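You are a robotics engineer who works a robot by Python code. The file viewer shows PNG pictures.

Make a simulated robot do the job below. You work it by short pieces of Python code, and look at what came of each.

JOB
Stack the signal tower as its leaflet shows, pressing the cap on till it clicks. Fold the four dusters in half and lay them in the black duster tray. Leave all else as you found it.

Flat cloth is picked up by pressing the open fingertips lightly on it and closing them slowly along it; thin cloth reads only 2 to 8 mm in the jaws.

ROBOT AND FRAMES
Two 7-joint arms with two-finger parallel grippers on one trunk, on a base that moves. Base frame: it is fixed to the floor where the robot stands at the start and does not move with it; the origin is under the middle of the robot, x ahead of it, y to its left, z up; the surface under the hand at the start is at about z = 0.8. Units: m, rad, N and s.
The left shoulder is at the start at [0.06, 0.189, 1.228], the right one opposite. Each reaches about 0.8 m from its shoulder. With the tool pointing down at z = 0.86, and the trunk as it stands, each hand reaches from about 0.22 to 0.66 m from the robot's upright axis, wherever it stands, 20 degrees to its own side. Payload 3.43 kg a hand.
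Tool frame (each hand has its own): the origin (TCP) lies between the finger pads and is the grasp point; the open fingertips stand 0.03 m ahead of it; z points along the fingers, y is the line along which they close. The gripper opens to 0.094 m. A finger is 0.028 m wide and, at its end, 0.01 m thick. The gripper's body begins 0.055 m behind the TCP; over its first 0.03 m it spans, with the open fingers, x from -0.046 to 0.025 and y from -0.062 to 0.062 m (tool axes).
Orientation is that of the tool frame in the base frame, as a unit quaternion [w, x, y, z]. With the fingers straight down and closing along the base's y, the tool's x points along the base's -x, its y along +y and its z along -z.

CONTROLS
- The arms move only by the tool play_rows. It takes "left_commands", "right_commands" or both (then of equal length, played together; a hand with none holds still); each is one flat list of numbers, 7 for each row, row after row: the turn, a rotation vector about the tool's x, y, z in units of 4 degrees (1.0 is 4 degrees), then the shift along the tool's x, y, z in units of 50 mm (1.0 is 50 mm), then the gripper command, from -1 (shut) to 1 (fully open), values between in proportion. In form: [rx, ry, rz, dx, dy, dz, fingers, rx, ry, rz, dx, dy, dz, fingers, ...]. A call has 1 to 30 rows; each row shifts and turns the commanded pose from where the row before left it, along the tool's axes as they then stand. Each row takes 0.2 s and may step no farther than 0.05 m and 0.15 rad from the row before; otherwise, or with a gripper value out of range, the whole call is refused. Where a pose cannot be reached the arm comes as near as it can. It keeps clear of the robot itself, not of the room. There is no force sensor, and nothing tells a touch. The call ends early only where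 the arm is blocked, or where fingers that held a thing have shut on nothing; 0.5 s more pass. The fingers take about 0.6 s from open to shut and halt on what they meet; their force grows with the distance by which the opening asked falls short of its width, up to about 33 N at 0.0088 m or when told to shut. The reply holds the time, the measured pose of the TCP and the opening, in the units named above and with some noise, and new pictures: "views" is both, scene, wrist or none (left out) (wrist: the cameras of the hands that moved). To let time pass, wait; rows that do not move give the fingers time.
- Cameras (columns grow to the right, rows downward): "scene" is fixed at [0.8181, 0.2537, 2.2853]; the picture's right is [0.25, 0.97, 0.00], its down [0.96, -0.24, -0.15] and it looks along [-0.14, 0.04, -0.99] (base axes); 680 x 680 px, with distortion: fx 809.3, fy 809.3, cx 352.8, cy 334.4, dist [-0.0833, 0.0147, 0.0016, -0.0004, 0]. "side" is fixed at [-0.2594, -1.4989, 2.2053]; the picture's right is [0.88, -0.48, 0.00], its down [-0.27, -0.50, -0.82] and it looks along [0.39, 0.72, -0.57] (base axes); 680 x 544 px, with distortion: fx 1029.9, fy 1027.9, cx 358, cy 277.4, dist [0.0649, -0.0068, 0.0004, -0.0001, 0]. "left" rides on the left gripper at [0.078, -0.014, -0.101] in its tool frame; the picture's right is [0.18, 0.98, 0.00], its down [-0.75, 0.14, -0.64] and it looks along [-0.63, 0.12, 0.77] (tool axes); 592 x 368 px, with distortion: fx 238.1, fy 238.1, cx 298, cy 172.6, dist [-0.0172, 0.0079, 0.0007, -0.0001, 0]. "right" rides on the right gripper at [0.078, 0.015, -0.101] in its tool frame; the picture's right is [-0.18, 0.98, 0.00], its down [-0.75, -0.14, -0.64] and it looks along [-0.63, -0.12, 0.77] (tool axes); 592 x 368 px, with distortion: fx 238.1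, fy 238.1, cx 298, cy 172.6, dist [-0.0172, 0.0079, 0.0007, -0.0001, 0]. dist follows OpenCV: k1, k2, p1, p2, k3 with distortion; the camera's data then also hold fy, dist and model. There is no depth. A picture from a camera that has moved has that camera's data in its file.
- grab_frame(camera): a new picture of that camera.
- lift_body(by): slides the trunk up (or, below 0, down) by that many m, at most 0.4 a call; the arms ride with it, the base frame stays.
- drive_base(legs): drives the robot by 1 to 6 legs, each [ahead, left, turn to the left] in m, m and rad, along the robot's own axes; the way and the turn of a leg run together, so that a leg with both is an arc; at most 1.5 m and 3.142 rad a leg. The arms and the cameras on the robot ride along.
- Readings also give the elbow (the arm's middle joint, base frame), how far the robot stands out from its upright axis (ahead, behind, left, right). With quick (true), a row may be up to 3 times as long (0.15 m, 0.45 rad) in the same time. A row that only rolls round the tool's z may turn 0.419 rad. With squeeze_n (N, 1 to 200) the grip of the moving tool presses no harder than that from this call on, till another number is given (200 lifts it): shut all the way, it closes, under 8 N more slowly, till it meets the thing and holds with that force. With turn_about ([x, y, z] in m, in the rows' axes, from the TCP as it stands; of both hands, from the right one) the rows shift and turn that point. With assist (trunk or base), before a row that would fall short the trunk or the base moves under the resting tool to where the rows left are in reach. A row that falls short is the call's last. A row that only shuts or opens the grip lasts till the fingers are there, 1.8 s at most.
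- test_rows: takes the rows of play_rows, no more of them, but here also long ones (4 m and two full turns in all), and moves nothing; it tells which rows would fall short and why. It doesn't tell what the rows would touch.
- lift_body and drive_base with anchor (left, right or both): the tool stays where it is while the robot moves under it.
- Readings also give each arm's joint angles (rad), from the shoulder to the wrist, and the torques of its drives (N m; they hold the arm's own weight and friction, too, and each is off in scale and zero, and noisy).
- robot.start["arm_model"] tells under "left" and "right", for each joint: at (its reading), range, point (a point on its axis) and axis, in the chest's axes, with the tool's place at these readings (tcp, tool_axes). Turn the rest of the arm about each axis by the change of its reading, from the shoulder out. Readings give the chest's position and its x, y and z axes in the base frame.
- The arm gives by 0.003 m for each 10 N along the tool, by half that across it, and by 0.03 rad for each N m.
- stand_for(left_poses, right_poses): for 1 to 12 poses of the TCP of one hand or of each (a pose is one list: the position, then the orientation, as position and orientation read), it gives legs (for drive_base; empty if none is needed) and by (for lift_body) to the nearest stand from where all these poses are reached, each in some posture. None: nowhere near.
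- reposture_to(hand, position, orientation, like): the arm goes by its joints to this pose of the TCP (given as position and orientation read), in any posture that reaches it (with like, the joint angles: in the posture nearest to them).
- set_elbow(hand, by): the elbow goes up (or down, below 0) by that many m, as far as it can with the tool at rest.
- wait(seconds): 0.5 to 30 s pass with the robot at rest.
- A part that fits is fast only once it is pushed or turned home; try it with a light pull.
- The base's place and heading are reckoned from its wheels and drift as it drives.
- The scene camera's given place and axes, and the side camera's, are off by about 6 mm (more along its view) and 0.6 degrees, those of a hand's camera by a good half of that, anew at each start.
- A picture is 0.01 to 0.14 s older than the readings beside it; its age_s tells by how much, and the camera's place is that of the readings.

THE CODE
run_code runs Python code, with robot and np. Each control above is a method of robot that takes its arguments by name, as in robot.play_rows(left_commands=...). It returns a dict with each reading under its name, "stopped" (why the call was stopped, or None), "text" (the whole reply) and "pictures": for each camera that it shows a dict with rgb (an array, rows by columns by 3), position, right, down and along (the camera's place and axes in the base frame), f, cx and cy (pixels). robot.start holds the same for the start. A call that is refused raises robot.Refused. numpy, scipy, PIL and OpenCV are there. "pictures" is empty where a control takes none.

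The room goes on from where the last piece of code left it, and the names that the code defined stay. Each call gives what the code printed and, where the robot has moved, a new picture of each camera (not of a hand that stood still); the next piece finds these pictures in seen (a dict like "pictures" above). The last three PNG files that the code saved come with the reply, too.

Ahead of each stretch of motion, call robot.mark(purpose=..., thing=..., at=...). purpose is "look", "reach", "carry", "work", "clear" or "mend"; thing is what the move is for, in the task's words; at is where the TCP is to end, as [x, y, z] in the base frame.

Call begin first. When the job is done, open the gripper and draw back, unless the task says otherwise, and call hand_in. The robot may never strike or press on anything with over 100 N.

Request:
begin()

```text
The code runs in /workdir/runs/start0.
t: 0.0
left_position: [0.3491, 0.4005, 0.984]
left_orientation: [-0.002, 0.002, 1.0, -0.001]
left_gripper_width: 0.0939
left_joint angles: [0.63, 0.513, 0.438, 1.826, -0.003, 0.367, -0.632]
left_joint torques: [-0.02, -9.36, -6.72, -4.64, 0.03, 0.05, 0.06]
left_elbow: [0.244, 0.3228, 1.431]
right_position: [0.3474, 0.0128, 0.9451]
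right_orientation: [-0.004, 0.003, 1.0, -0.003]
right_gripper_width: 0.0939
right_joint angles: [-0.611, 0.593, 0.499, 1.78, 0.002, 0.278, 0.614]
right_joint torques: [0.34, -11.63, -8.6, -2.2, 0.09, -0.08, -0.08]
right_elbow: [0.2609, -0.0482, 1.4031]
trunk travel left (down, up): [-0.8, 0.19]
robot x, y, heading: [0.0009, 0.0024, -0.002]
stands out: [0.4, 0.23, 0.46, 0.28]
chest position: [0.0017, 0.0017, 1.228]
chest axes: [[1.0, 0.0, -0.0014], [0.0, 1.0, -0.0014], [0.0014, 0.0014, 1.0]]
at 0 s; pictures: scene, right, left, side
```

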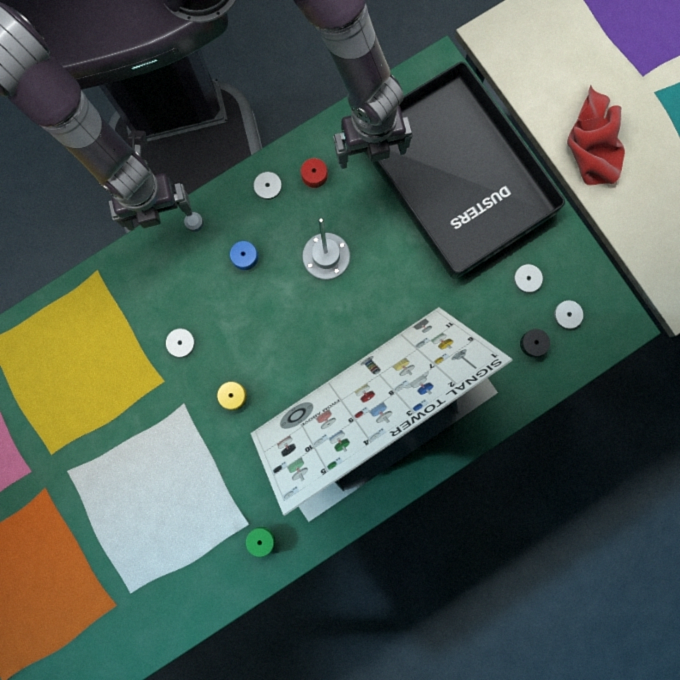

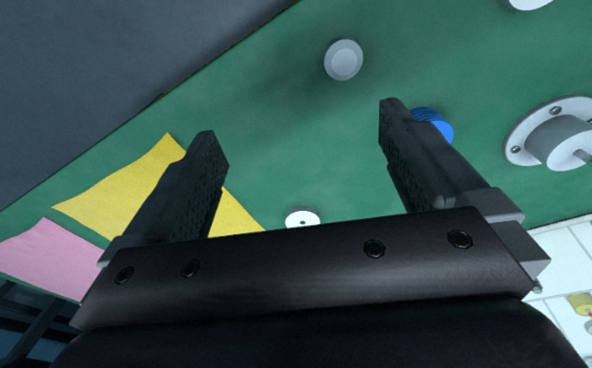

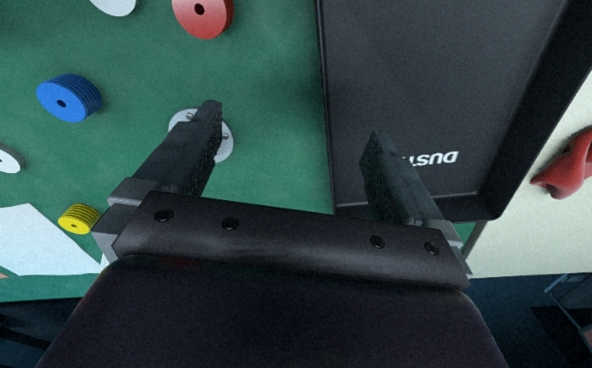

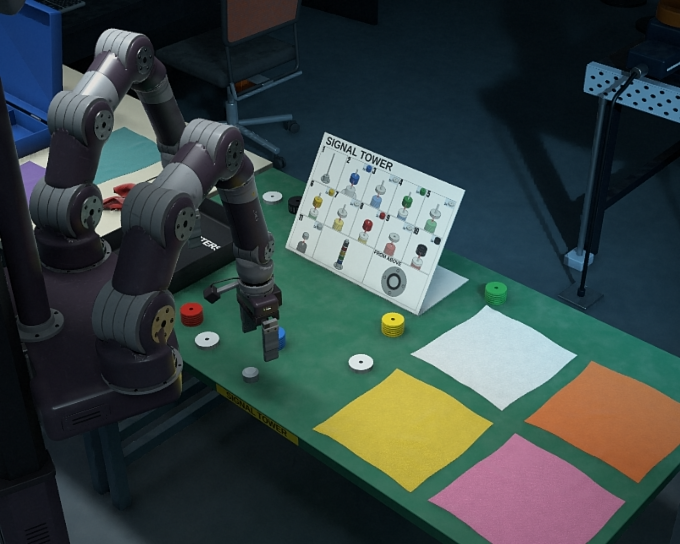

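```python
from PIL import Image
import cv2, json
S=robot.start
print(S.keys())
print({k:(v if k!='rgb' else v.shape) for k,v in S['pictures']['scene'].items()})
print(json.dumps(S['arm_model'],default=str))
def crop(img,box,sc,name):
    im=Image.fromarray(img).crop(box); im=im.resize((int(im.width*sc),int(im.height*sc)),Image.LANCZOS); im.save(name)
acc={}
for cam in ['scene','side']:
    fr=[robot.grab_frame(camera=cam) for i in range(12)]
    print(fr[0].keys())
    acc[cam]=np.mean([f['pictures'][cam]['rgb'].astype(float) for f in fr],0).astype(np.uint8)
crop(acc['side'],(280,125,480,320),5,'a.png')
im=Image.fromarray(acc['scene']).crop((240,290,530,530)).resize((1160,960),Image.LANCZOS).rotate(180-32,expand=True,resample=Image.BICUBIC); im.save('b.png')
```

```text
dict_keys(['stopped', 'text', 't', 'left_position', 'left_orientation', 'left_gripper_width', 'left_joint angles', 'left_joint torques', 'left_elbow', 'right_position', 'right_orientation', 'right_gripper_width', 'right_joint angles', 'right_joint torques', 'right_elbow', 'trunk travel left (down, up)', 'robot x, y, heading', 'stands out', 'chest position', 'chest axes', 'pictures', 'arm_model'])
{'position': array([0.8181, 0.2537, 2.2853]), 'right': array([0.2454, 0.9694, 0.    ]), 'down': array([ 0.9587, -0.2427, -0.1482]), 'along': array([-0.1436,  0.0364, -0.989 ]), 'f': 809.3, 'cx': 352.8, 'cy': 334.4, 'fy': 809.3, 'dist': array([-0.0833,  0.0147,  0.0016, -0.0004,  0.    ]), 'model': 'radial', 'age_s': 0.068, 'rgb': (680, 680, 3)}
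{"left": {"at": [0.63059, 0.51365, 0.43738, 1.82474, -0.00262, 0.36722, -0.63233], "range": [[-2.25147, 2.25147], [-0.31416, 2.70526], [-0.45379, 1.65806], [0.03491, 2.56563], [-2.86234, 2.86234], [-2.00713, 0.95993], [-3.00197, 3.00197]], "point": [[0.0584, 0.1873, -0.0993], [0.0583, 0.1871, 0.0007], [0.1211, 0.233, 0.1392], [0.2416, 0.321, 0.2034], [0.2929, 0.3584, 0.1351], [0.3462, 0.3974, -0.0365], [0.3462, 0.3975, -0.1065]], "axis": [[-0.0014, -0.0014, 1.0], [-0.5897, 0.8076, 0.0003], [-0.5897, 0.8076, 0.0003], [-0.5897, 0.8076, 0.0003], [-0.2902, -0.2122, 0.9332], [-0.5877, 0.8091, 0.0012], [0.0003, -0.0013, 1.0]], "slides": [false, false, false, false, false, false, false], "tcp": [0.3462, 0.3977, -0.2415], "tool_axes": [[-1.0, 0.0042, 0.0003], [0.0042, 1.0, 0.0013], [-0.0003, 0.0013, -1.0]]}, "right": {"at": [-0.61087, 0.59271, 0.49864, 1.78076, 0.00157, 0.27838, 0.61418], "range": [[-2.25147, 2.25147], [-0.31416, 2.70526], [-0.45379, 1.65806], [0.03491, 2.56563], [-2.86234, 2.86234], [-2.00713, 0.95993], [-3.00197, 3.00197]], "point": [[0.0584, -0.1904, -0.0998], [0.0583, -0.1905, 0.0002], [0.1307, -0.1398, 0.1321], [0.2592, -0.0499, 0.1748], [0.3055, -0.0174, 0.1008], [0.3459, 0.0109, -0.0764], [0.3455, 0.0107, -0.1464]], "axis": [[0.0014, 0.0014, -1.0], [-0.5736, 0.8191, 0.0003], [-0.5736, 0.8191, 0.0003], [-0.5736, 0.8191, 0.0003], [0.2195, 0.1541, -0.9634], [-0.5724, 0.82, 0.0007], [-0.006, -0.0033, -1.0]], "slides": [false, false, false, false, false, false, false], "tcp": [0.3447, 0.0103, -0.2814], "tool_axes": [[-1.0, 0.0047, 0.006], [0.0047, 1.0, -0.0033], [-0.006, -0.0033, -1.0]]}}
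dict_keys(['stopped', 'text', 'taken', 'pictures'])
dict_keys(['stopped', 'text', 'taken', 'pictures'])
at 0 s; pictures: a.png, b.png
```

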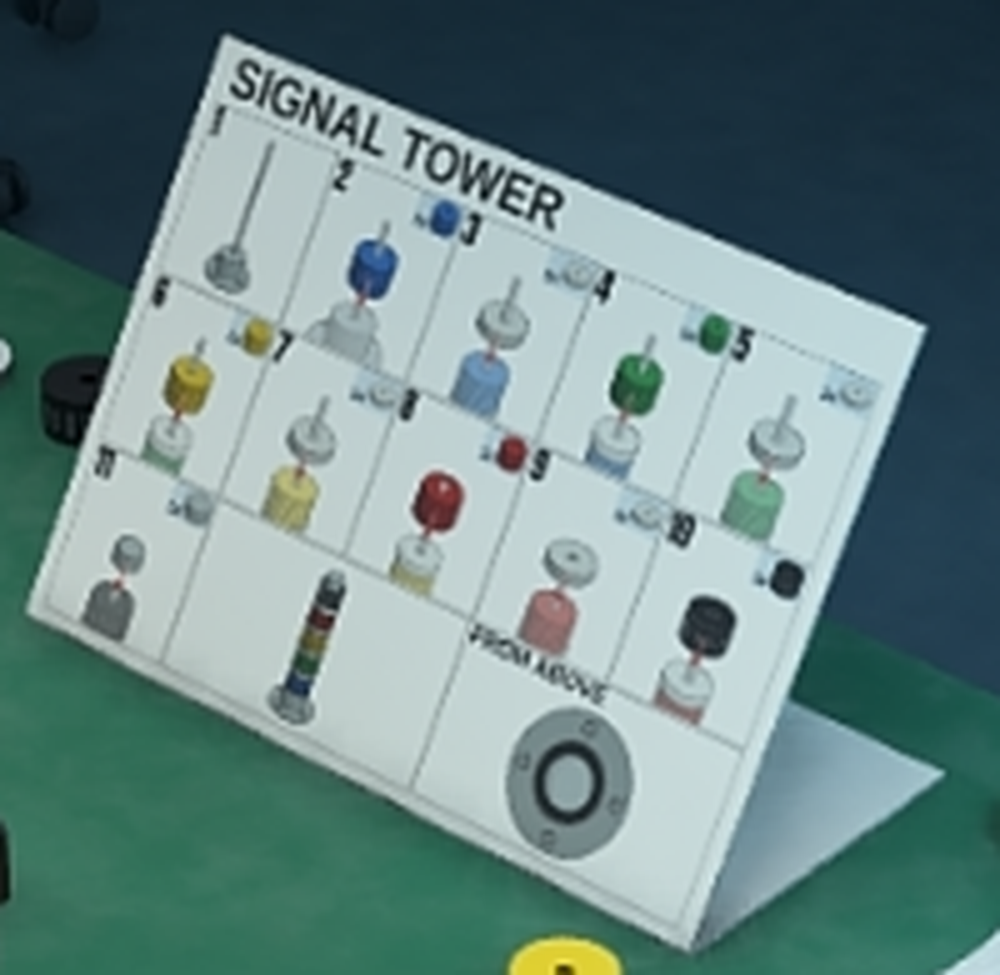

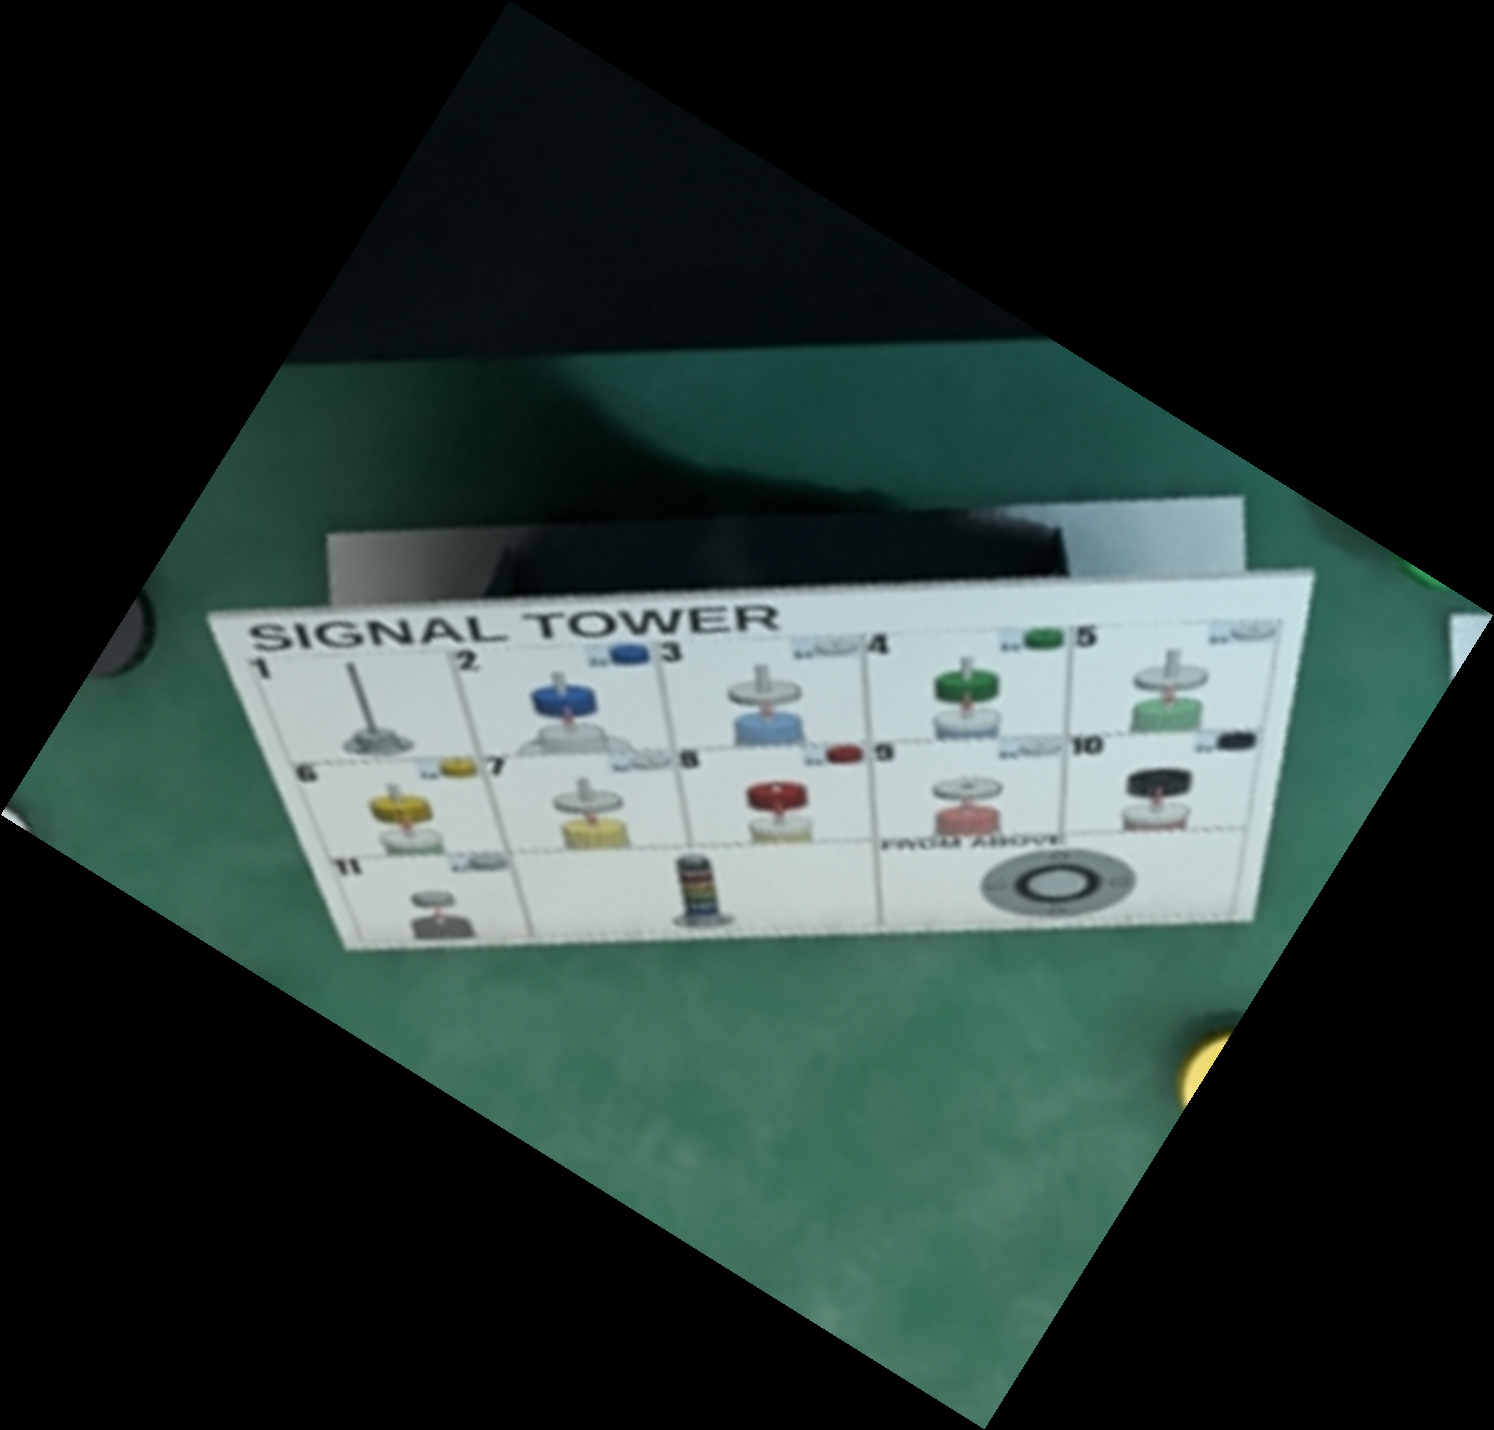

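```python
from scipy.spatial.transform import Rotation as Rot
from scipy.optimize import least_squares
def KD(p):
    return np.array([[p['f'],0,p['cx']],[0,p.get('fy',p['f']),p['cy']],[0,0,1.]]), np.array(p['dist'],float)
def Rc(p):
    R=np.stack([p['right'],p['down'],p['along']],1).astype(float)
    u,s,vt=np.linalg.svd(R); return u@vt
def ray(p,uv):
    K,D=KD(p); n=cv2.undistortPointsIter(np.array(uv,float).reshape(-1,1,2),K,D,None,None,(3,50,1e-9)).reshape(-1,2)
    d=np.c_[n,np.ones(len(n))]@Rc(p).T
    d/=np.linalg.norm(d,axis=1)[:,None]
    return d if np.ndim(uv)>1 else d[0]
def onz(p,uv,z):
    d=ray(p,uv); o=np.array(p['position'])
    return o+d*((z-o[2])/d[...,2])[...,None]
def proj(p,X):
    K,D=KD(p); Xc=(np.array(X,float).reshape(-1,3)-p['position'])@Rc(p)
    uv=cv2.projectPoints(Xc,np.zeros(3),np.zeros(3),K,D)[0].reshape(-1,2)
    return uv if np.ndim(X)>1 else uv[0]
def tri(*pairs):
    A=np.zeros((3,3));b=np.zeros(3)
    for p,uv in pairs:
        d=ray(p,uv);M=np.eye(3)-np.outer(d,d);A+=M;b+=M@p['position']
    X=np.linalg.solve(A,b)
    return X,[np.round(proj(p,X)-uv,1) for p,uv in pairs]
def avg(cam,n=8):
    fr=[robot.grab_frame(camera=cam)['pictures'][cam] for i in range(n)]
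    p=dict(fr[-1]); p['rgb']=np.mean([f['rgb'].astype(float) for f in fr],0).round().astype(np.uint8)
    for k in ['position','right','down','along']: p[k]=np.mean([f[k] for f in fr],0)
    return p
from PIL import ImageDraw
def zoom(p,box,sc,name=None,step=10,pts=None,gamma=1.0,lines=None):
    img=p['rgb'] if isinstance(p,dict) else p
    if gamma!=1: img=(255*(img/255.)**gamma).astype(np.uint8)
    im=Image.fromarray(img).crop(box); im=im.resize((int(im.width*sc),int(im.height*sc)),Image.BICUBIC)
    d=ImageDraw.Draw(im)
    f=lambda u,v:((u+.5-box[0])*sc,(v+.5-box[1])*sc)
    for u in range(-(-box[0]//step)*step,box[2],step):
        x=f(u,0)[0]; d.line([(x,0),(x,6)],fill='yellow'); d.text((x+2,6),str(u),fill='yellow')
    for v in range(-(-box[1]//step)*step,box[3],step):
        y=f(0,v)[1]; d.line([(0,y),(6,y)],fill='yellow'); d.text((8,y-5),str(v),fill='yellow')
    if pts is not None:
        for u,v in np.array(pts).reshape(-1,2):
            x,y=f(u,v); d.ellipse([x-1.5,y-1.5,x+1.5,y+1.5],fill='magenta')
    if lines is not None:
        for L in lines: d.line([f(*q) for q in L],fill='magenta')
    if name: im.save(name)
    return im
np.set_printoptions(precision=4,suppress=True,linewidth=150)
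P0={c:avg(c,12) for c in ['scene','side','left','right']}
zoom(P0['scene'],(150,140,390,420),4,'a.png',20)
zoom(P0['side'],(160,170,420,400),4,'b.png',20,gamma=.7)
zoom(P0['right'],(280,0,592,240),4,'c.png',20,gamma=.8)
```

```text
at 0 s; pictures: a.png, b.png, c.png
```

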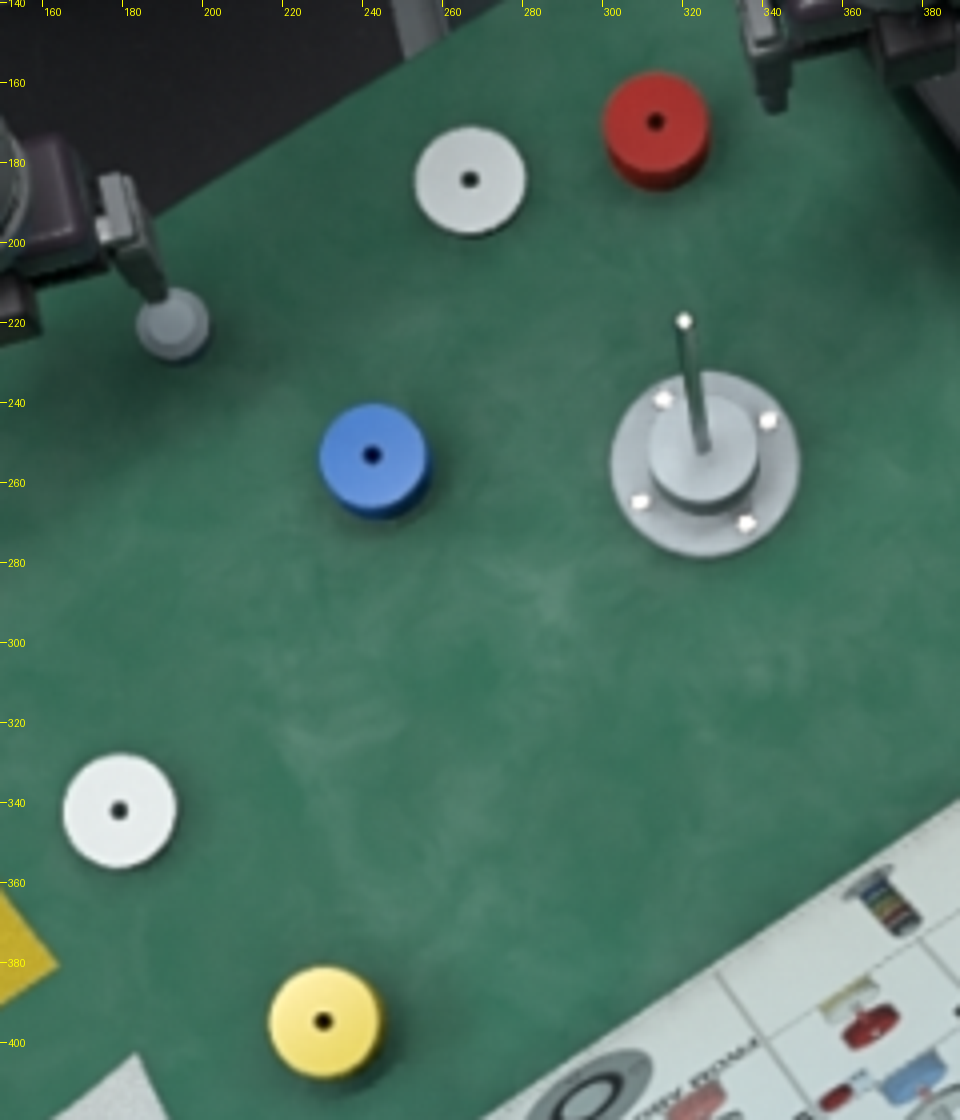

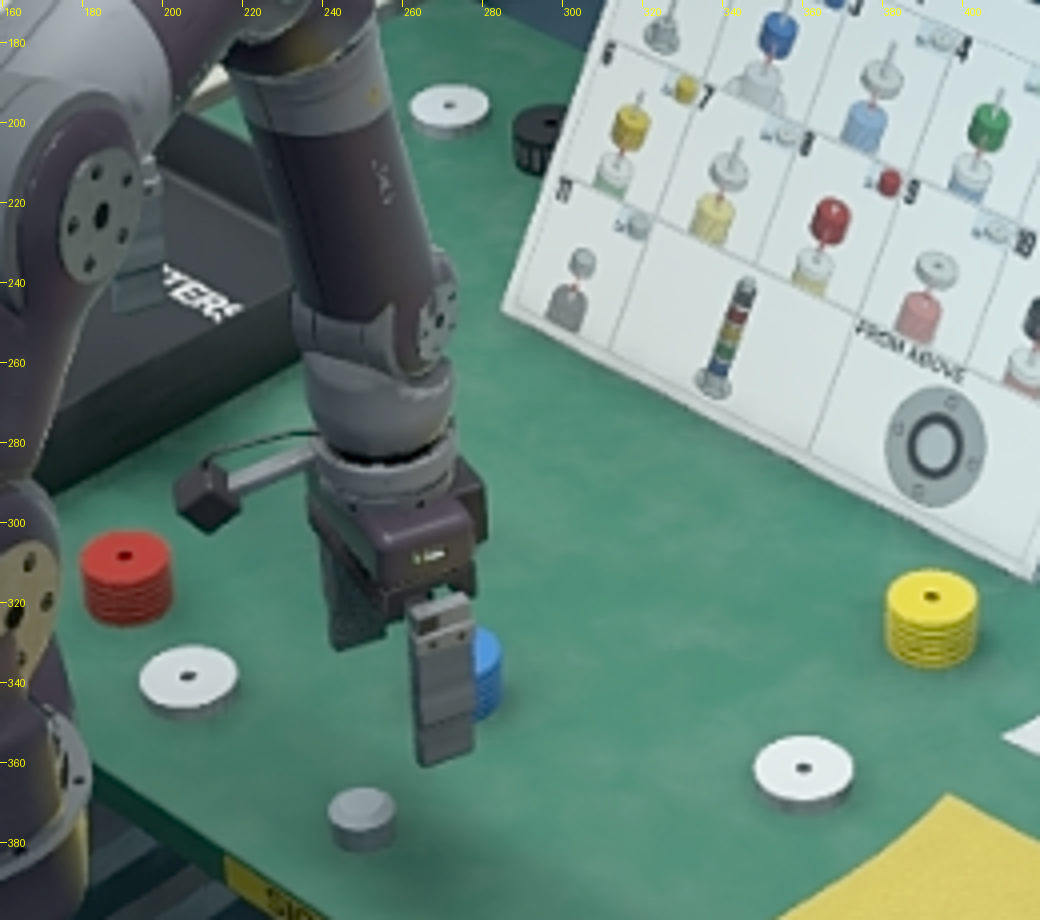

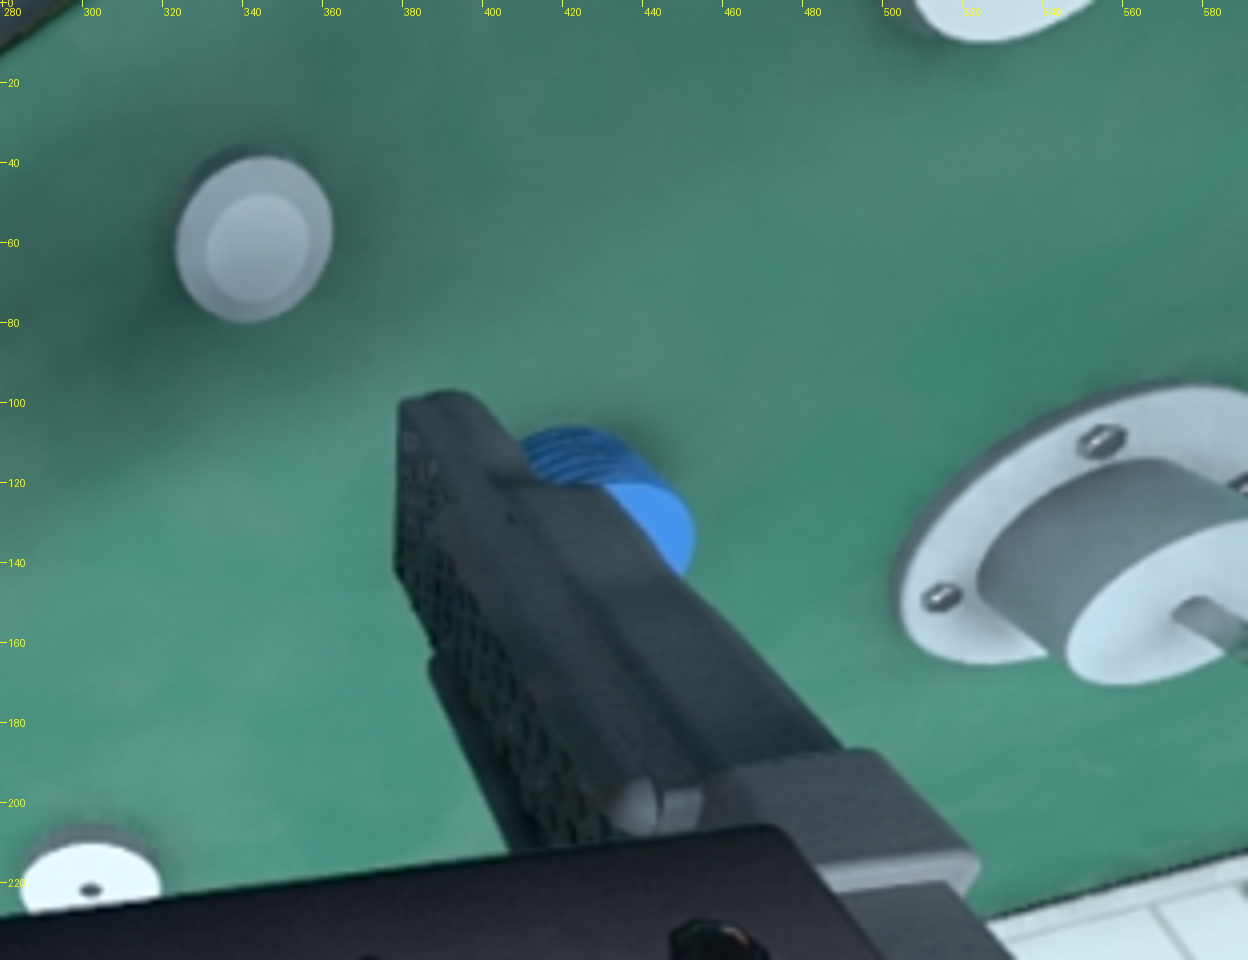

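```python
sc,sd,L0,R0=P0['scene'],P0['side'],P0['left'],P0['right']
def dark(p,uv,r=4):
    g=p['rgb'].astype(float).max(2); u,v=int(round(uv[0])),int(round(uv[1]))
    w=g[v-r:v+r+1,u-r:u+r+1]; bg=np.median(np.r_[w[0],w[-1],w[:,0],w[:,-1]])
    m=np.clip(bg*0.9-w,0,None); yy,xx=np.mgrid[v-r:v+r+1,u-r:u+r+1]
    return np.array([(m*xx).sum(),(m*yy).sum()])/m.sum()
obs={'red':dict(scene=(313,170),side=(190.5,308),left=(199,9)),
'w1':dict(scene=(267,184),side=(206.5,338.5)),
'w2':dict(scene=(179,342),side=(360,361),right=(302,222)),
'yellow':dict(scene=(230,394.5),side=(392,318.5),left=(76,219)),
'blue':dict(scene=(242.5,253),left=(62,103)),
'green':dict(scene=(259,542),side=(496,287)),
'w3':dict(scene=(528,278),),
'w4':dict(scene=(569,314),side=(272,195.5)),
'black':dict(scene=(535,342),side=(297,200)),
}
for k,o in obs.items():
    for c in o: 
        if k!='black':o[c]=dark(P0[c],o[c],4 if c!='left' else 6)
    print(k,{c:np.round(o[c],1) for c in o})
    if len(o)>1: print('   ',tri(*[(P0[c],o[c]) for c in o]))
    print('    on z .81,.83', onz(sc,o['scene'],.81),onz(sc,o['scene'],.83))
def plan(p,z,x0=-0.2,x1=1.3,y0=-0.9,y1=1.0,res=0.0016,name=None,grid=.1):
    xs=np.arange(x1,x0,-res); ys=np.arange(y1,y0,-res)
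    X,Y=np.meshgrid(xs,ys,indexing='ij')
    uv=proj(p,np.c_[X.ravel(),Y.ravel(),np.full(X.size,z)]).reshape(*X.shape,2).astype(np.float32)
    im=Image.fromarray(cv2.remap(p['rgb'],uv[...,0],uv[...,1],cv2.INTER_CUBIC)); d=ImageDraw.Draw(im)
    if grid:
      for x in np.arange(np.ceil(x0/grid)*grid,x1,grid):
        r=(x1-x)/res; d.text((0,r),'%.2f'%x,fill='yellow')
        for y in np.arange(np.ceil(y0/grid)*grid,y1,grid):
            c=(y1-y)/res; d.line([(c-3,r),(c+3,r)],fill='cyan');d.line([(c,r-3),(c,r+3)],fill='cyan')
      for y in np.arange(np.ceil(y0/grid)*grid,y1,grid): d.text(((y1-y)/res,0),'%.2f'%y,fill='yellow')
    if name: im.save(name)
    return im
plan(sc,.8,name='a.png');plan(sd,.8,name='b.png')
zoom(L0,(0,0,300,280),4,'c.png',20)
```

```text
red {'scene': array([313.5, 170. ]), 'side': array([190.6, 308.4]), 'left': array([198.9,   8.8])}
    (array([0.2968, 0.3073, 0.838 ]), [array([-1.3,  5. ]), array([ 0.9, -3.1]), array([  1.9, -16.1])])
    on z .81,.83 [0.2775 0.3131 0.81  ] [0.2849 0.3123 0.83  ]
w1 {'scene': array([267. , 184.4]), 'side': array([206.5, 338.6])}
    (array([0.289 , 0.2178, 0.8103]), [array([-0.8,  2.9]), array([-2.5, -0.6])])
    on z .81,.83 [0.2837 0.2205 0.81  ] [0.2909 0.221  0.83  ]
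w2 {'scene': array([179.4, 342.2]), 'side': array([360.5, 361.6]), 'right': array([302.5, 223.5])}
    (array([ 0.5457, -0.0147,  0.8174]), [array([-4.6,  4. ]), array([-2.1, -2.3]), array([ 2.9, -3.9])])
    on z .81,.83 [ 0.5392 -0.0062  0.81  ] [ 0.543  -0.0026  0.83  ]
yellow {'scene': array([230.4, 394.9]), 'side': array([392.4, 318.6]), 'left': array([ 77.5, 217. ])}
    (array([0.6642, 0.064 , 0.823 ]), [array([-0.2,  3.2]), array([-4. ,  2.6]), array([-1. ,  3.7])])
    on z .81,.83 [0.6572 0.0639 0.81  ] [0.6594 0.0665 0.83  ]
blue {'scene': array([242.6, 253.3]), 'left': array([ 61. , 103.1])}
    (array([0.4171, 0.1512, 0.8451]), [array([2.1, 1.3]), array([-5.4, -2.8])])
    on z .81,.83 [0.4038 0.1454 0.81  ] [0.4095 0.1468 0.83  ]
green {'scene': array([259.1, 542.2]), 'side': array([495.8, 287.3])}
    (array([0.9319, 0.0522, 0.831 ]), [array([-1.6,  4.7]), array([-3.7,  0.3])])
    on z .81,.83 [0.9262 0.054  0.81  ] [0.9248 0.0567 0.83  ]
w3 {'scene': array([528.4, 277.6])}
    on z .81,.83 [0.5802 0.653  0.81  ] [0.5834 0.6476 0.83  ]
w4 {'scene': array([569. , 313.9]), 'side': array([271.9, 195.8])}
    (array([0.6689, 0.7041, 0.8143]), [array([-0.7,  2.1]), array([-1.5, -0.4])])
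    on z .81,.83 [0.665  0.7078 0.81  ] [0.667  0.7016 0.83  ]
black {'scene': array([535, 342]), 'side': array([297, 200])}
    (array([0.7052, 0.6231, 0.8329]), [array([-0.6,  2. ]), array([-1.4, -0.3])])
    on z .81,.83 [0.7002 0.6311 0.81  ] [0.7018 0.626  0.83  ]
at 0 s; pictures: a.png, b.png, c.png
```

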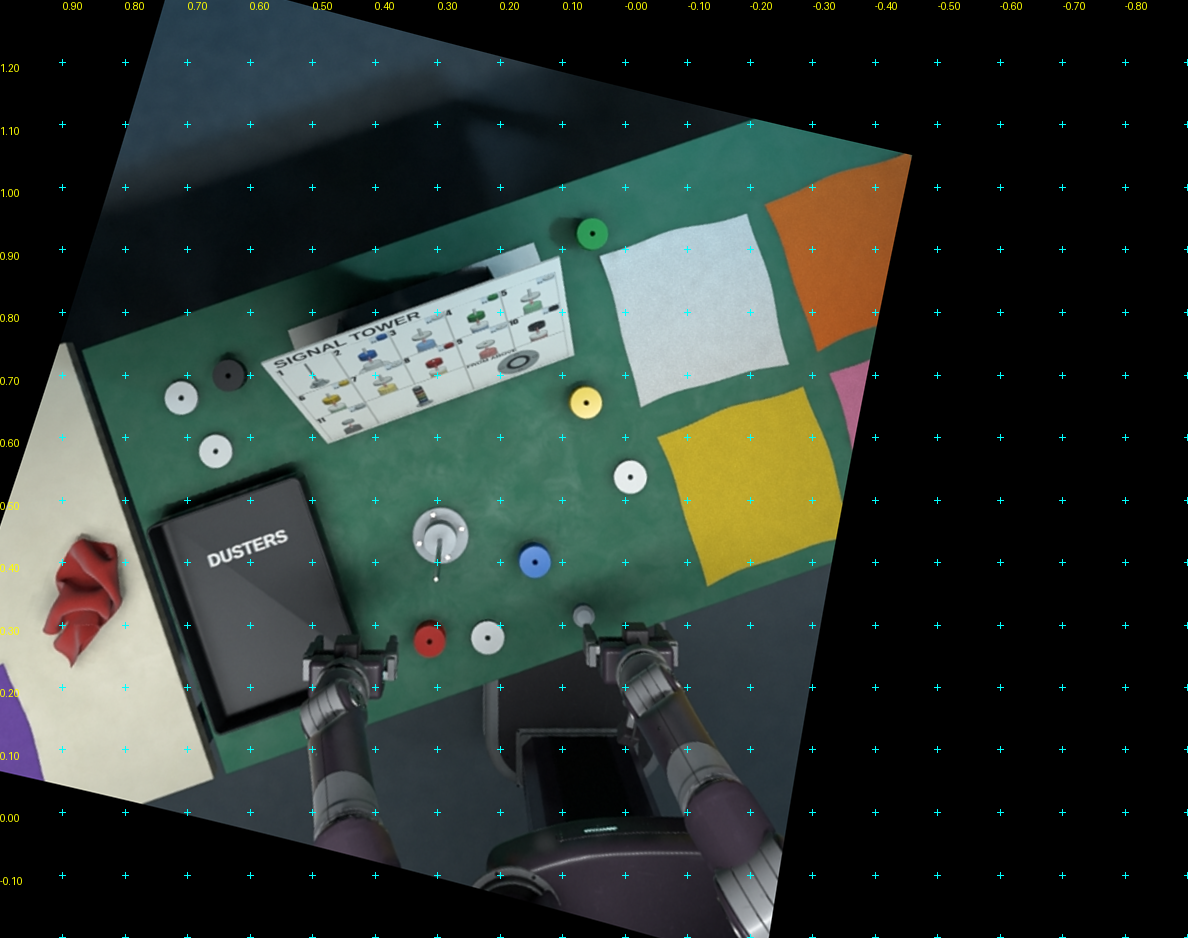

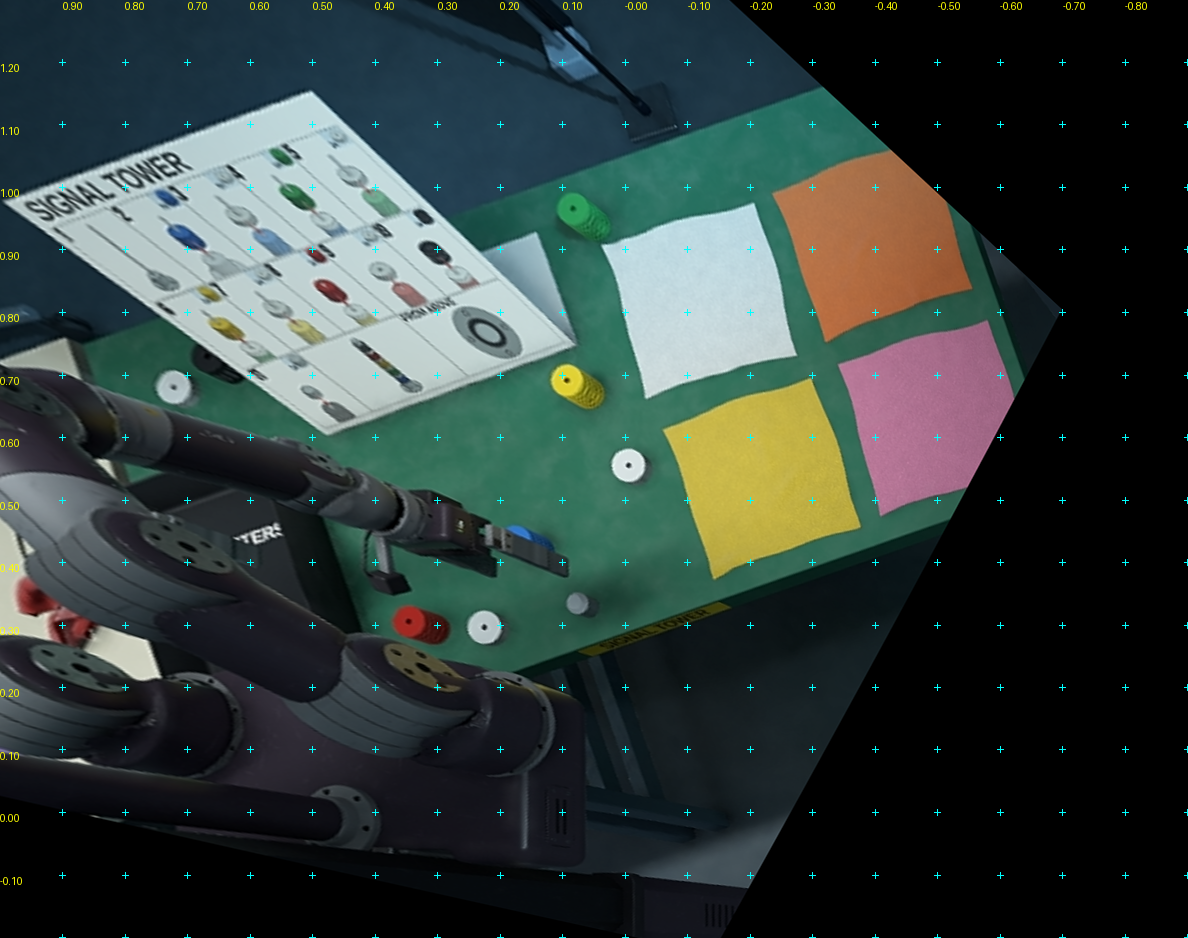

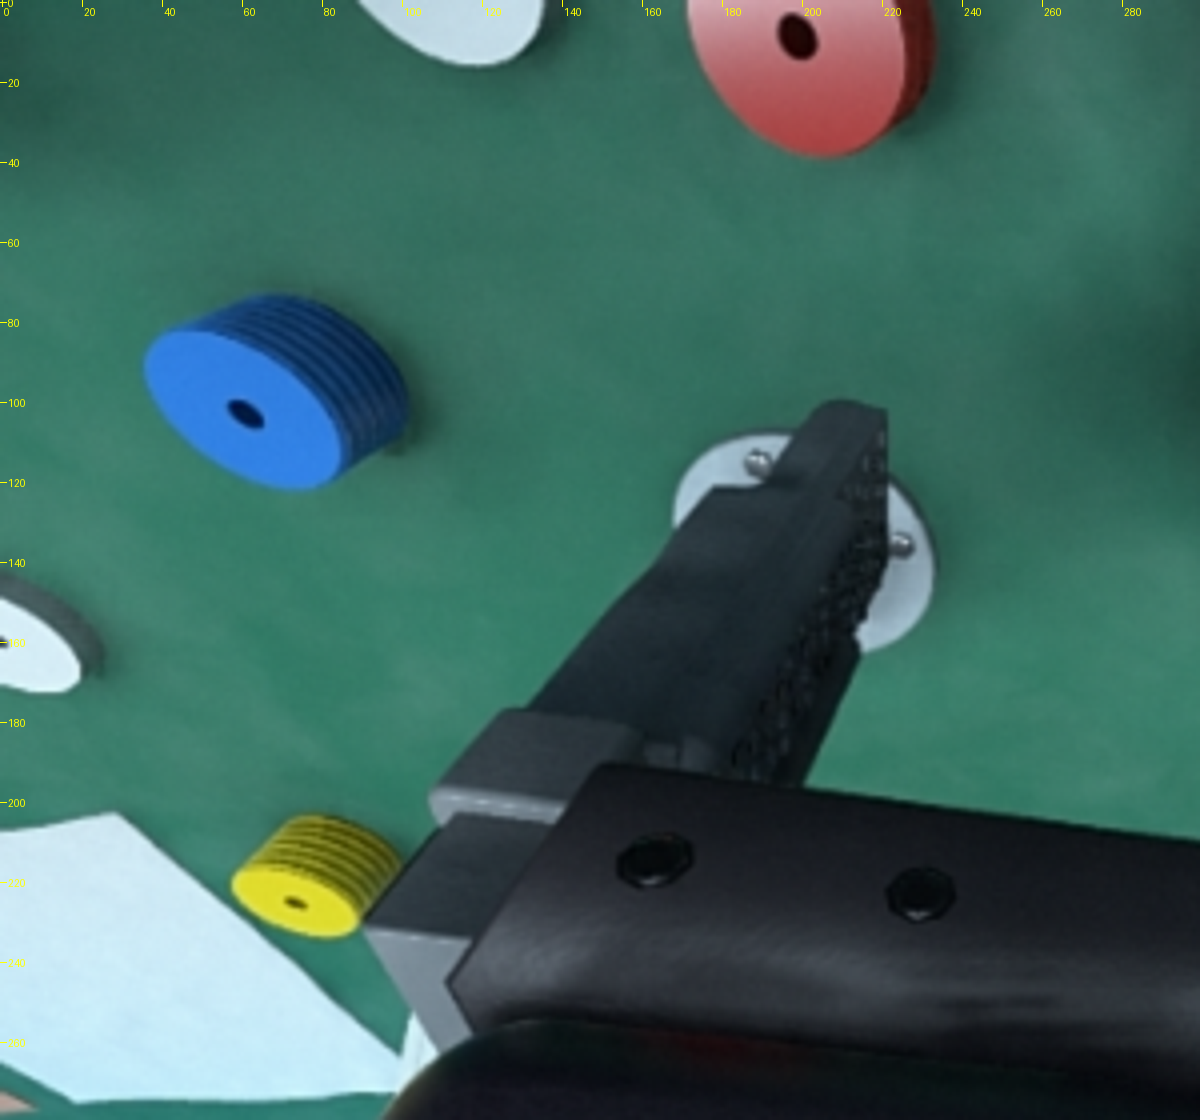

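```python
zoom(sd,(0,260,340,544),3.5,'a.png',20,gamma=.45)
zoom(sc,(0,0,340,240),3.5,'b.png',20,gamma=.5)
zoom(sc,(340,20,680,380),3.2,'c.png',20,gamma=.6)
```

```text
at 0 s; pictures: a.png, b.png, c.png
```

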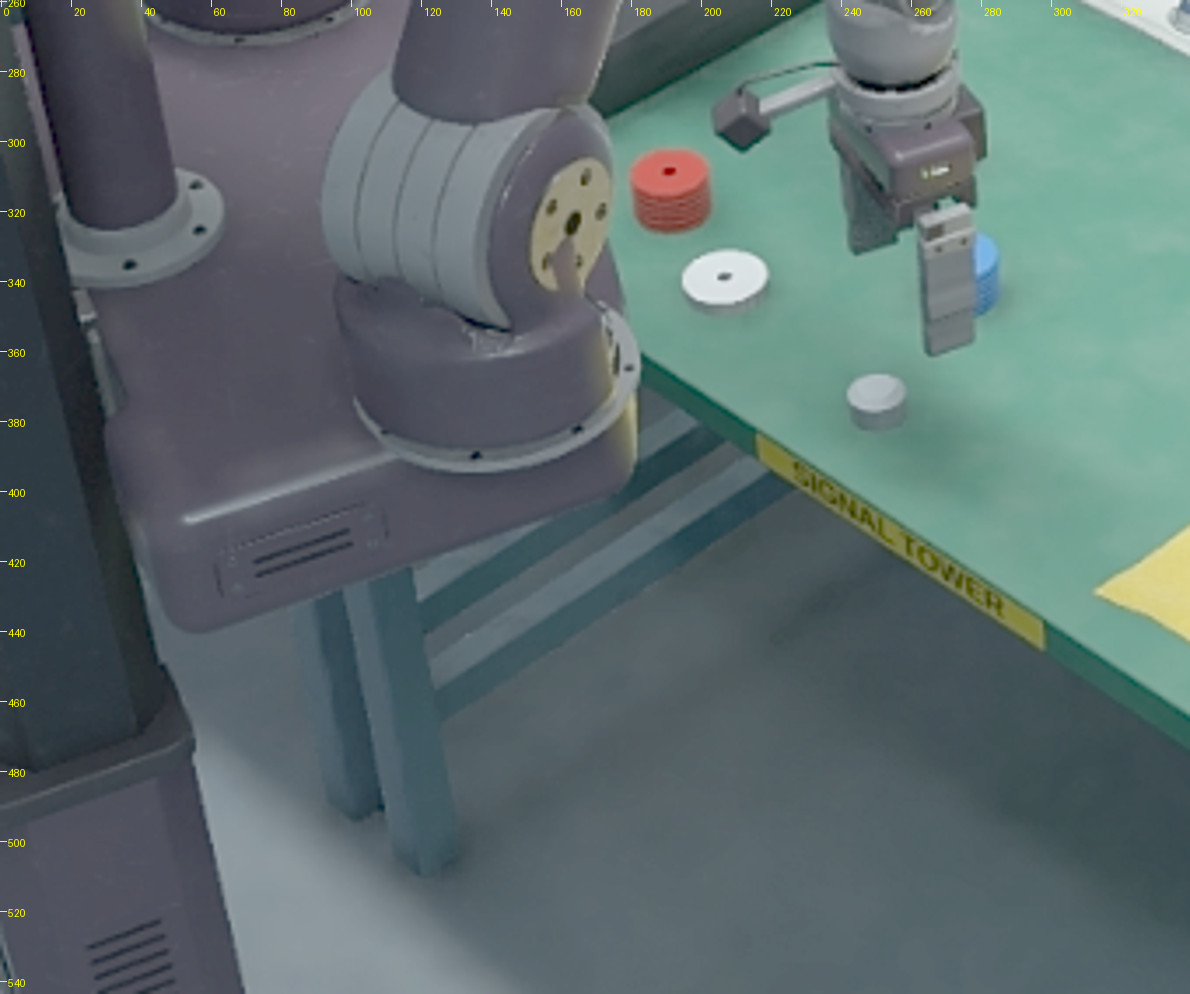

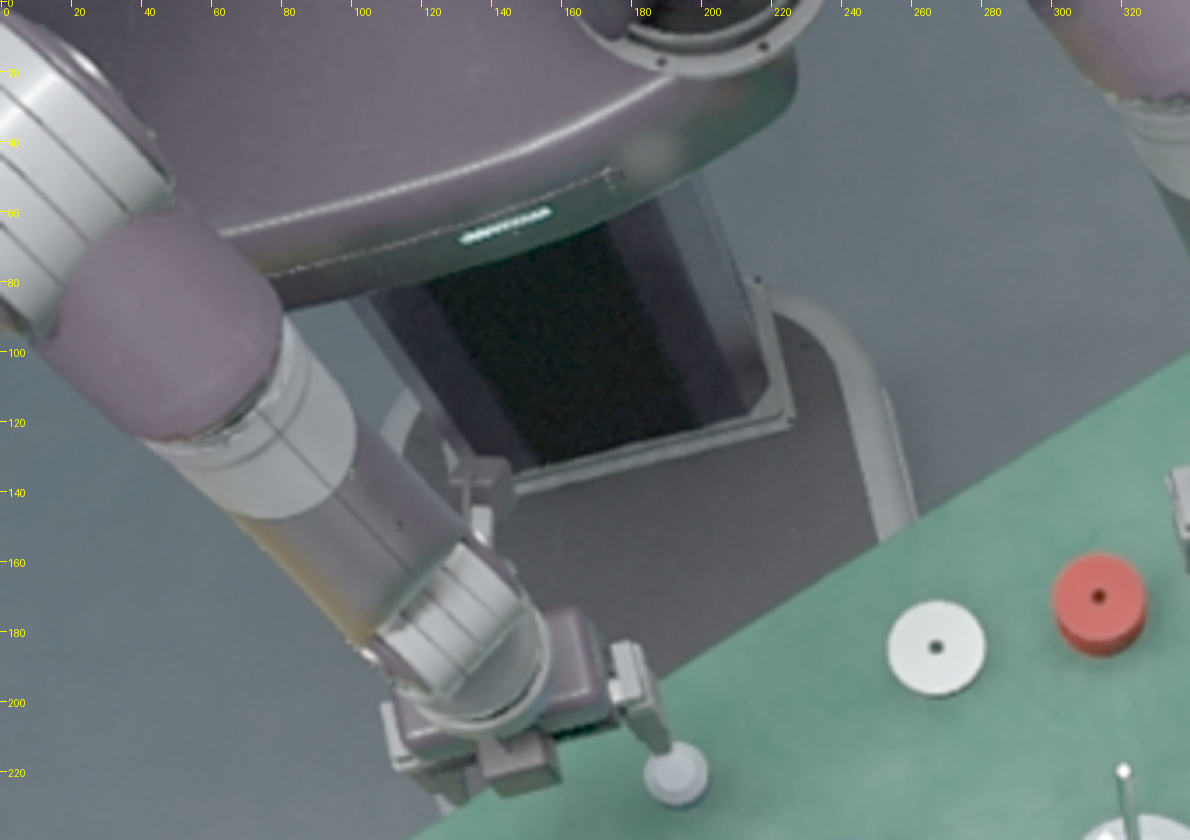

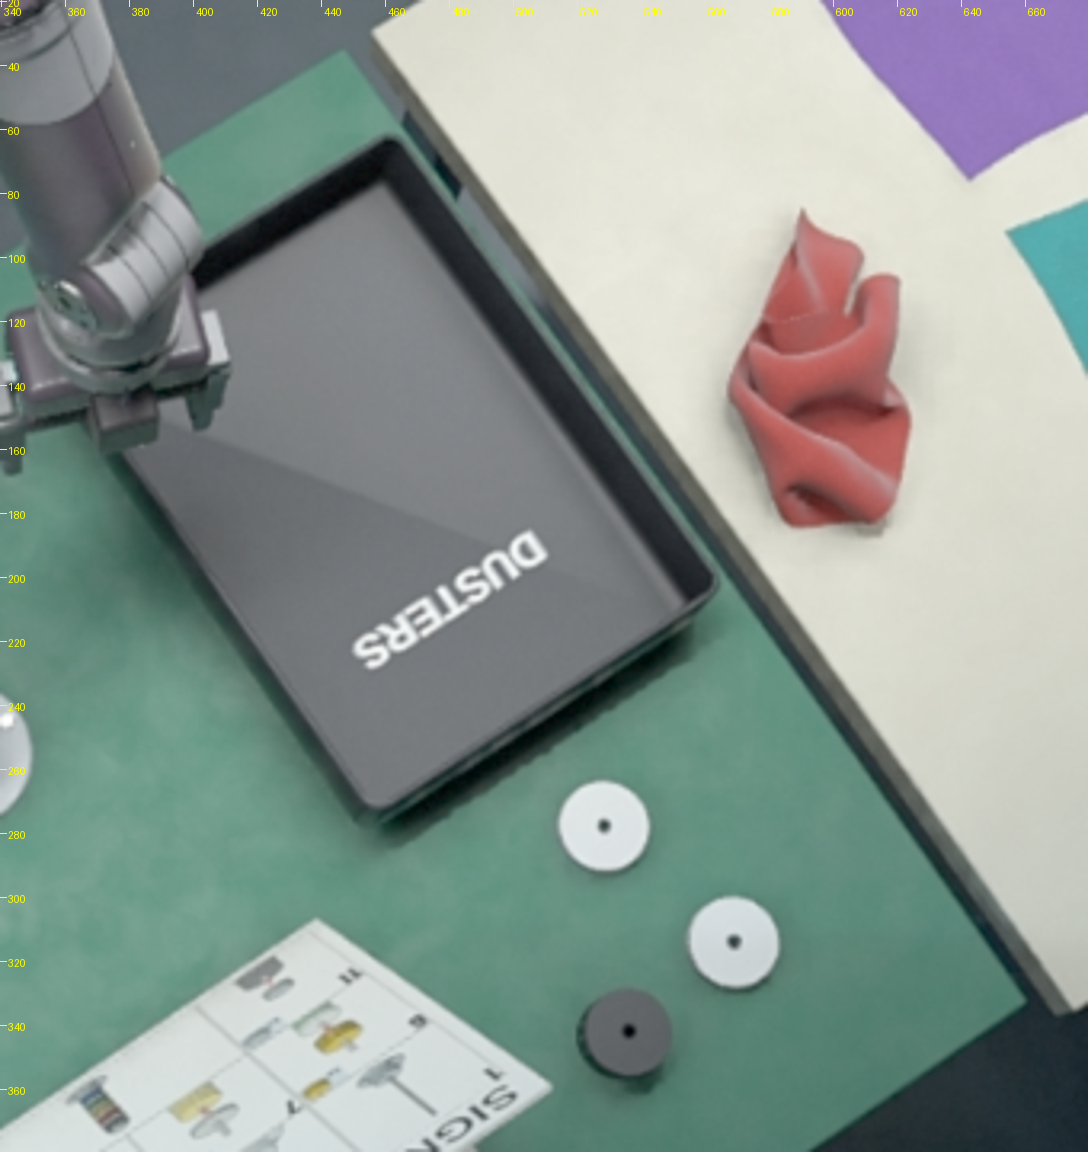

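```python
for z in [.1,.15,.2,.25,.3,.4]: print(z,onz(sc,(176.5,127),z),onz(sc,(226,121),z),onz(sc,(260,145),z),onz(sc,(232,84),z))
print('leg',onz(sd,(121,507),0),onz(sd,(101,492),0))
for z in [1.0,1.03,1.06]: print('chest bottom',z,onz(sc,(150,70),z),onz(sd,(57,440),z),onz(sd,(175,401),z))
def show(items,name,r=14,sc_=8,cols=5,gamma=1.0):
    W=2*r*sc_; rows=-(-len(items)//cols); out=Image.new('RGB',(W*cols,W*rows))
    for i,(p,uv,lab) in enumerate(items):
        u,v=int(round(uv[0])),int(round(uv[1]))
        im=zoom(p,(u-r,v-r,u+r,v+r),sc_,None,5,pts=[uv],gamma=gamma); ImageDraw.Draw(im).text((20,W-12),lab,fill='red'); out.paste(im,(W*(i%cols),W*(i//cols)))
    out.save(name)
obs['yellow']['left']=dark(L0,(73.3,225),4); obs['w2']['right']=dark(R0,(302,222),4)
obs['black']={'scene':(536,341.7),'side':(297.5,200)}
obs['cap']={'scene':(192.4,220.3),'side':(249.8,371),'right':(343.7,61.2)}
obs['yFL']={'scene':(164.5,381),'side':(396.5,368),}
obs['yNL']={'scene':(98,270),'side':(313,429),'right':(167,131)}
obs['yNR']={'side':(411,492),'right':(51,207)}
obs['yFR']={'scene':(51,454),'side':(493,424)}
obs['wNL']={'scene':(183.5,402.5),'side':(410,353.5),'left':(28.5,202.5)}
obs['wNR']={'scene':(67,471),'side':(502,410)}
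obs['wFL']={'scene':(249,524),'side':(487,306)}
obs['wFR']={'scene':(130,593),'side':(577,355)}
obs['lfTL']={'scene':(512.5,359),'side':(324.5,131.5)}
obs['lfTR']={'scene':(283,515),'side':(465.5,190)}
obs['lfBL']={'scene':(438.5,306.5),'side':(285,246.5)}
obs['lfBR']={'scene':(251,433.5),'side':(418,314.5)}
obs['sc1']={'scene':(315.4,239),'right':(555,109.5),'left':(189,115)}
obs['sc2']={'scene':(309.5,264.7),'right':(515,148.7)}
obs['sc3']={'scene':(341.5,244.5),'left':(225,135.7)}
obs['rodfoot']={'scene':(325,251),'right':(578,153)}
items=[(P0[c],o[c],k+' '+c) for k,o in obs.items() for c in o]
show(items[:30],'a.png',cols=6);show(items[30:],'b.png',cols=6)
```

```text
0.1 [-0.2072 -0.0084  0.1   ] [-0.1889  0.1336  0.1   ] [-0.0932  0.2119  0.1   ] [-0.2963  0.1751  0.1   ]
0.15 [-0.1838 -0.0024  0.15  ] [-0.1658  0.1363  0.15  ] [-0.0723  0.2128  0.15  ] [-0.2708  0.1769  0.15  ]
0.2 [-0.1603  0.0036  0.2   ] [-0.1428  0.1391  0.2   ] [-0.0515  0.2138  0.2   ] [-0.2453  0.1787  0.2   ]
0.25 [-0.1368  0.0096  0.25  ] [-0.1198  0.1418  0.25  ] [-0.0306  0.2147  0.25  ] [-0.2198  0.1805  0.25  ]
0.3 [-0.1134  0.0156  0.3   ] [-0.0967  0.1446  0.3   ] [-0.0098  0.2157  0.3   ] [-0.1943  0.1823  0.3   ]
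0.4 [-0.0665  0.0276  0.4   ] [-0.0506  0.1501  0.4   ] [0.0319 0.2176 0.4   ] [-0.1433  0.1859  0.4   ]
leg [0.1197 0.6042 0.    ] [0.0872 0.6869 0.    ]
chest bottom 1.0 [0.101  0.0765 1.    ] [-0.0993 -0.1557  1.    ] [ 0.105  -0.1578  1.    ]
chest bottom 1.03 [0.1178 0.0806 1.03  ] [-0.1033 -0.1891  1.03  ] [ 0.0959 -0.1912  1.03  ]
chest bottom 1.06 [0.1345 0.0847 1.06  ] [-0.1073 -0.2225  1.06  ] [ 0.0868 -0.2246  1.06  ]
at 0 s; pictures: a.png, b.png
```

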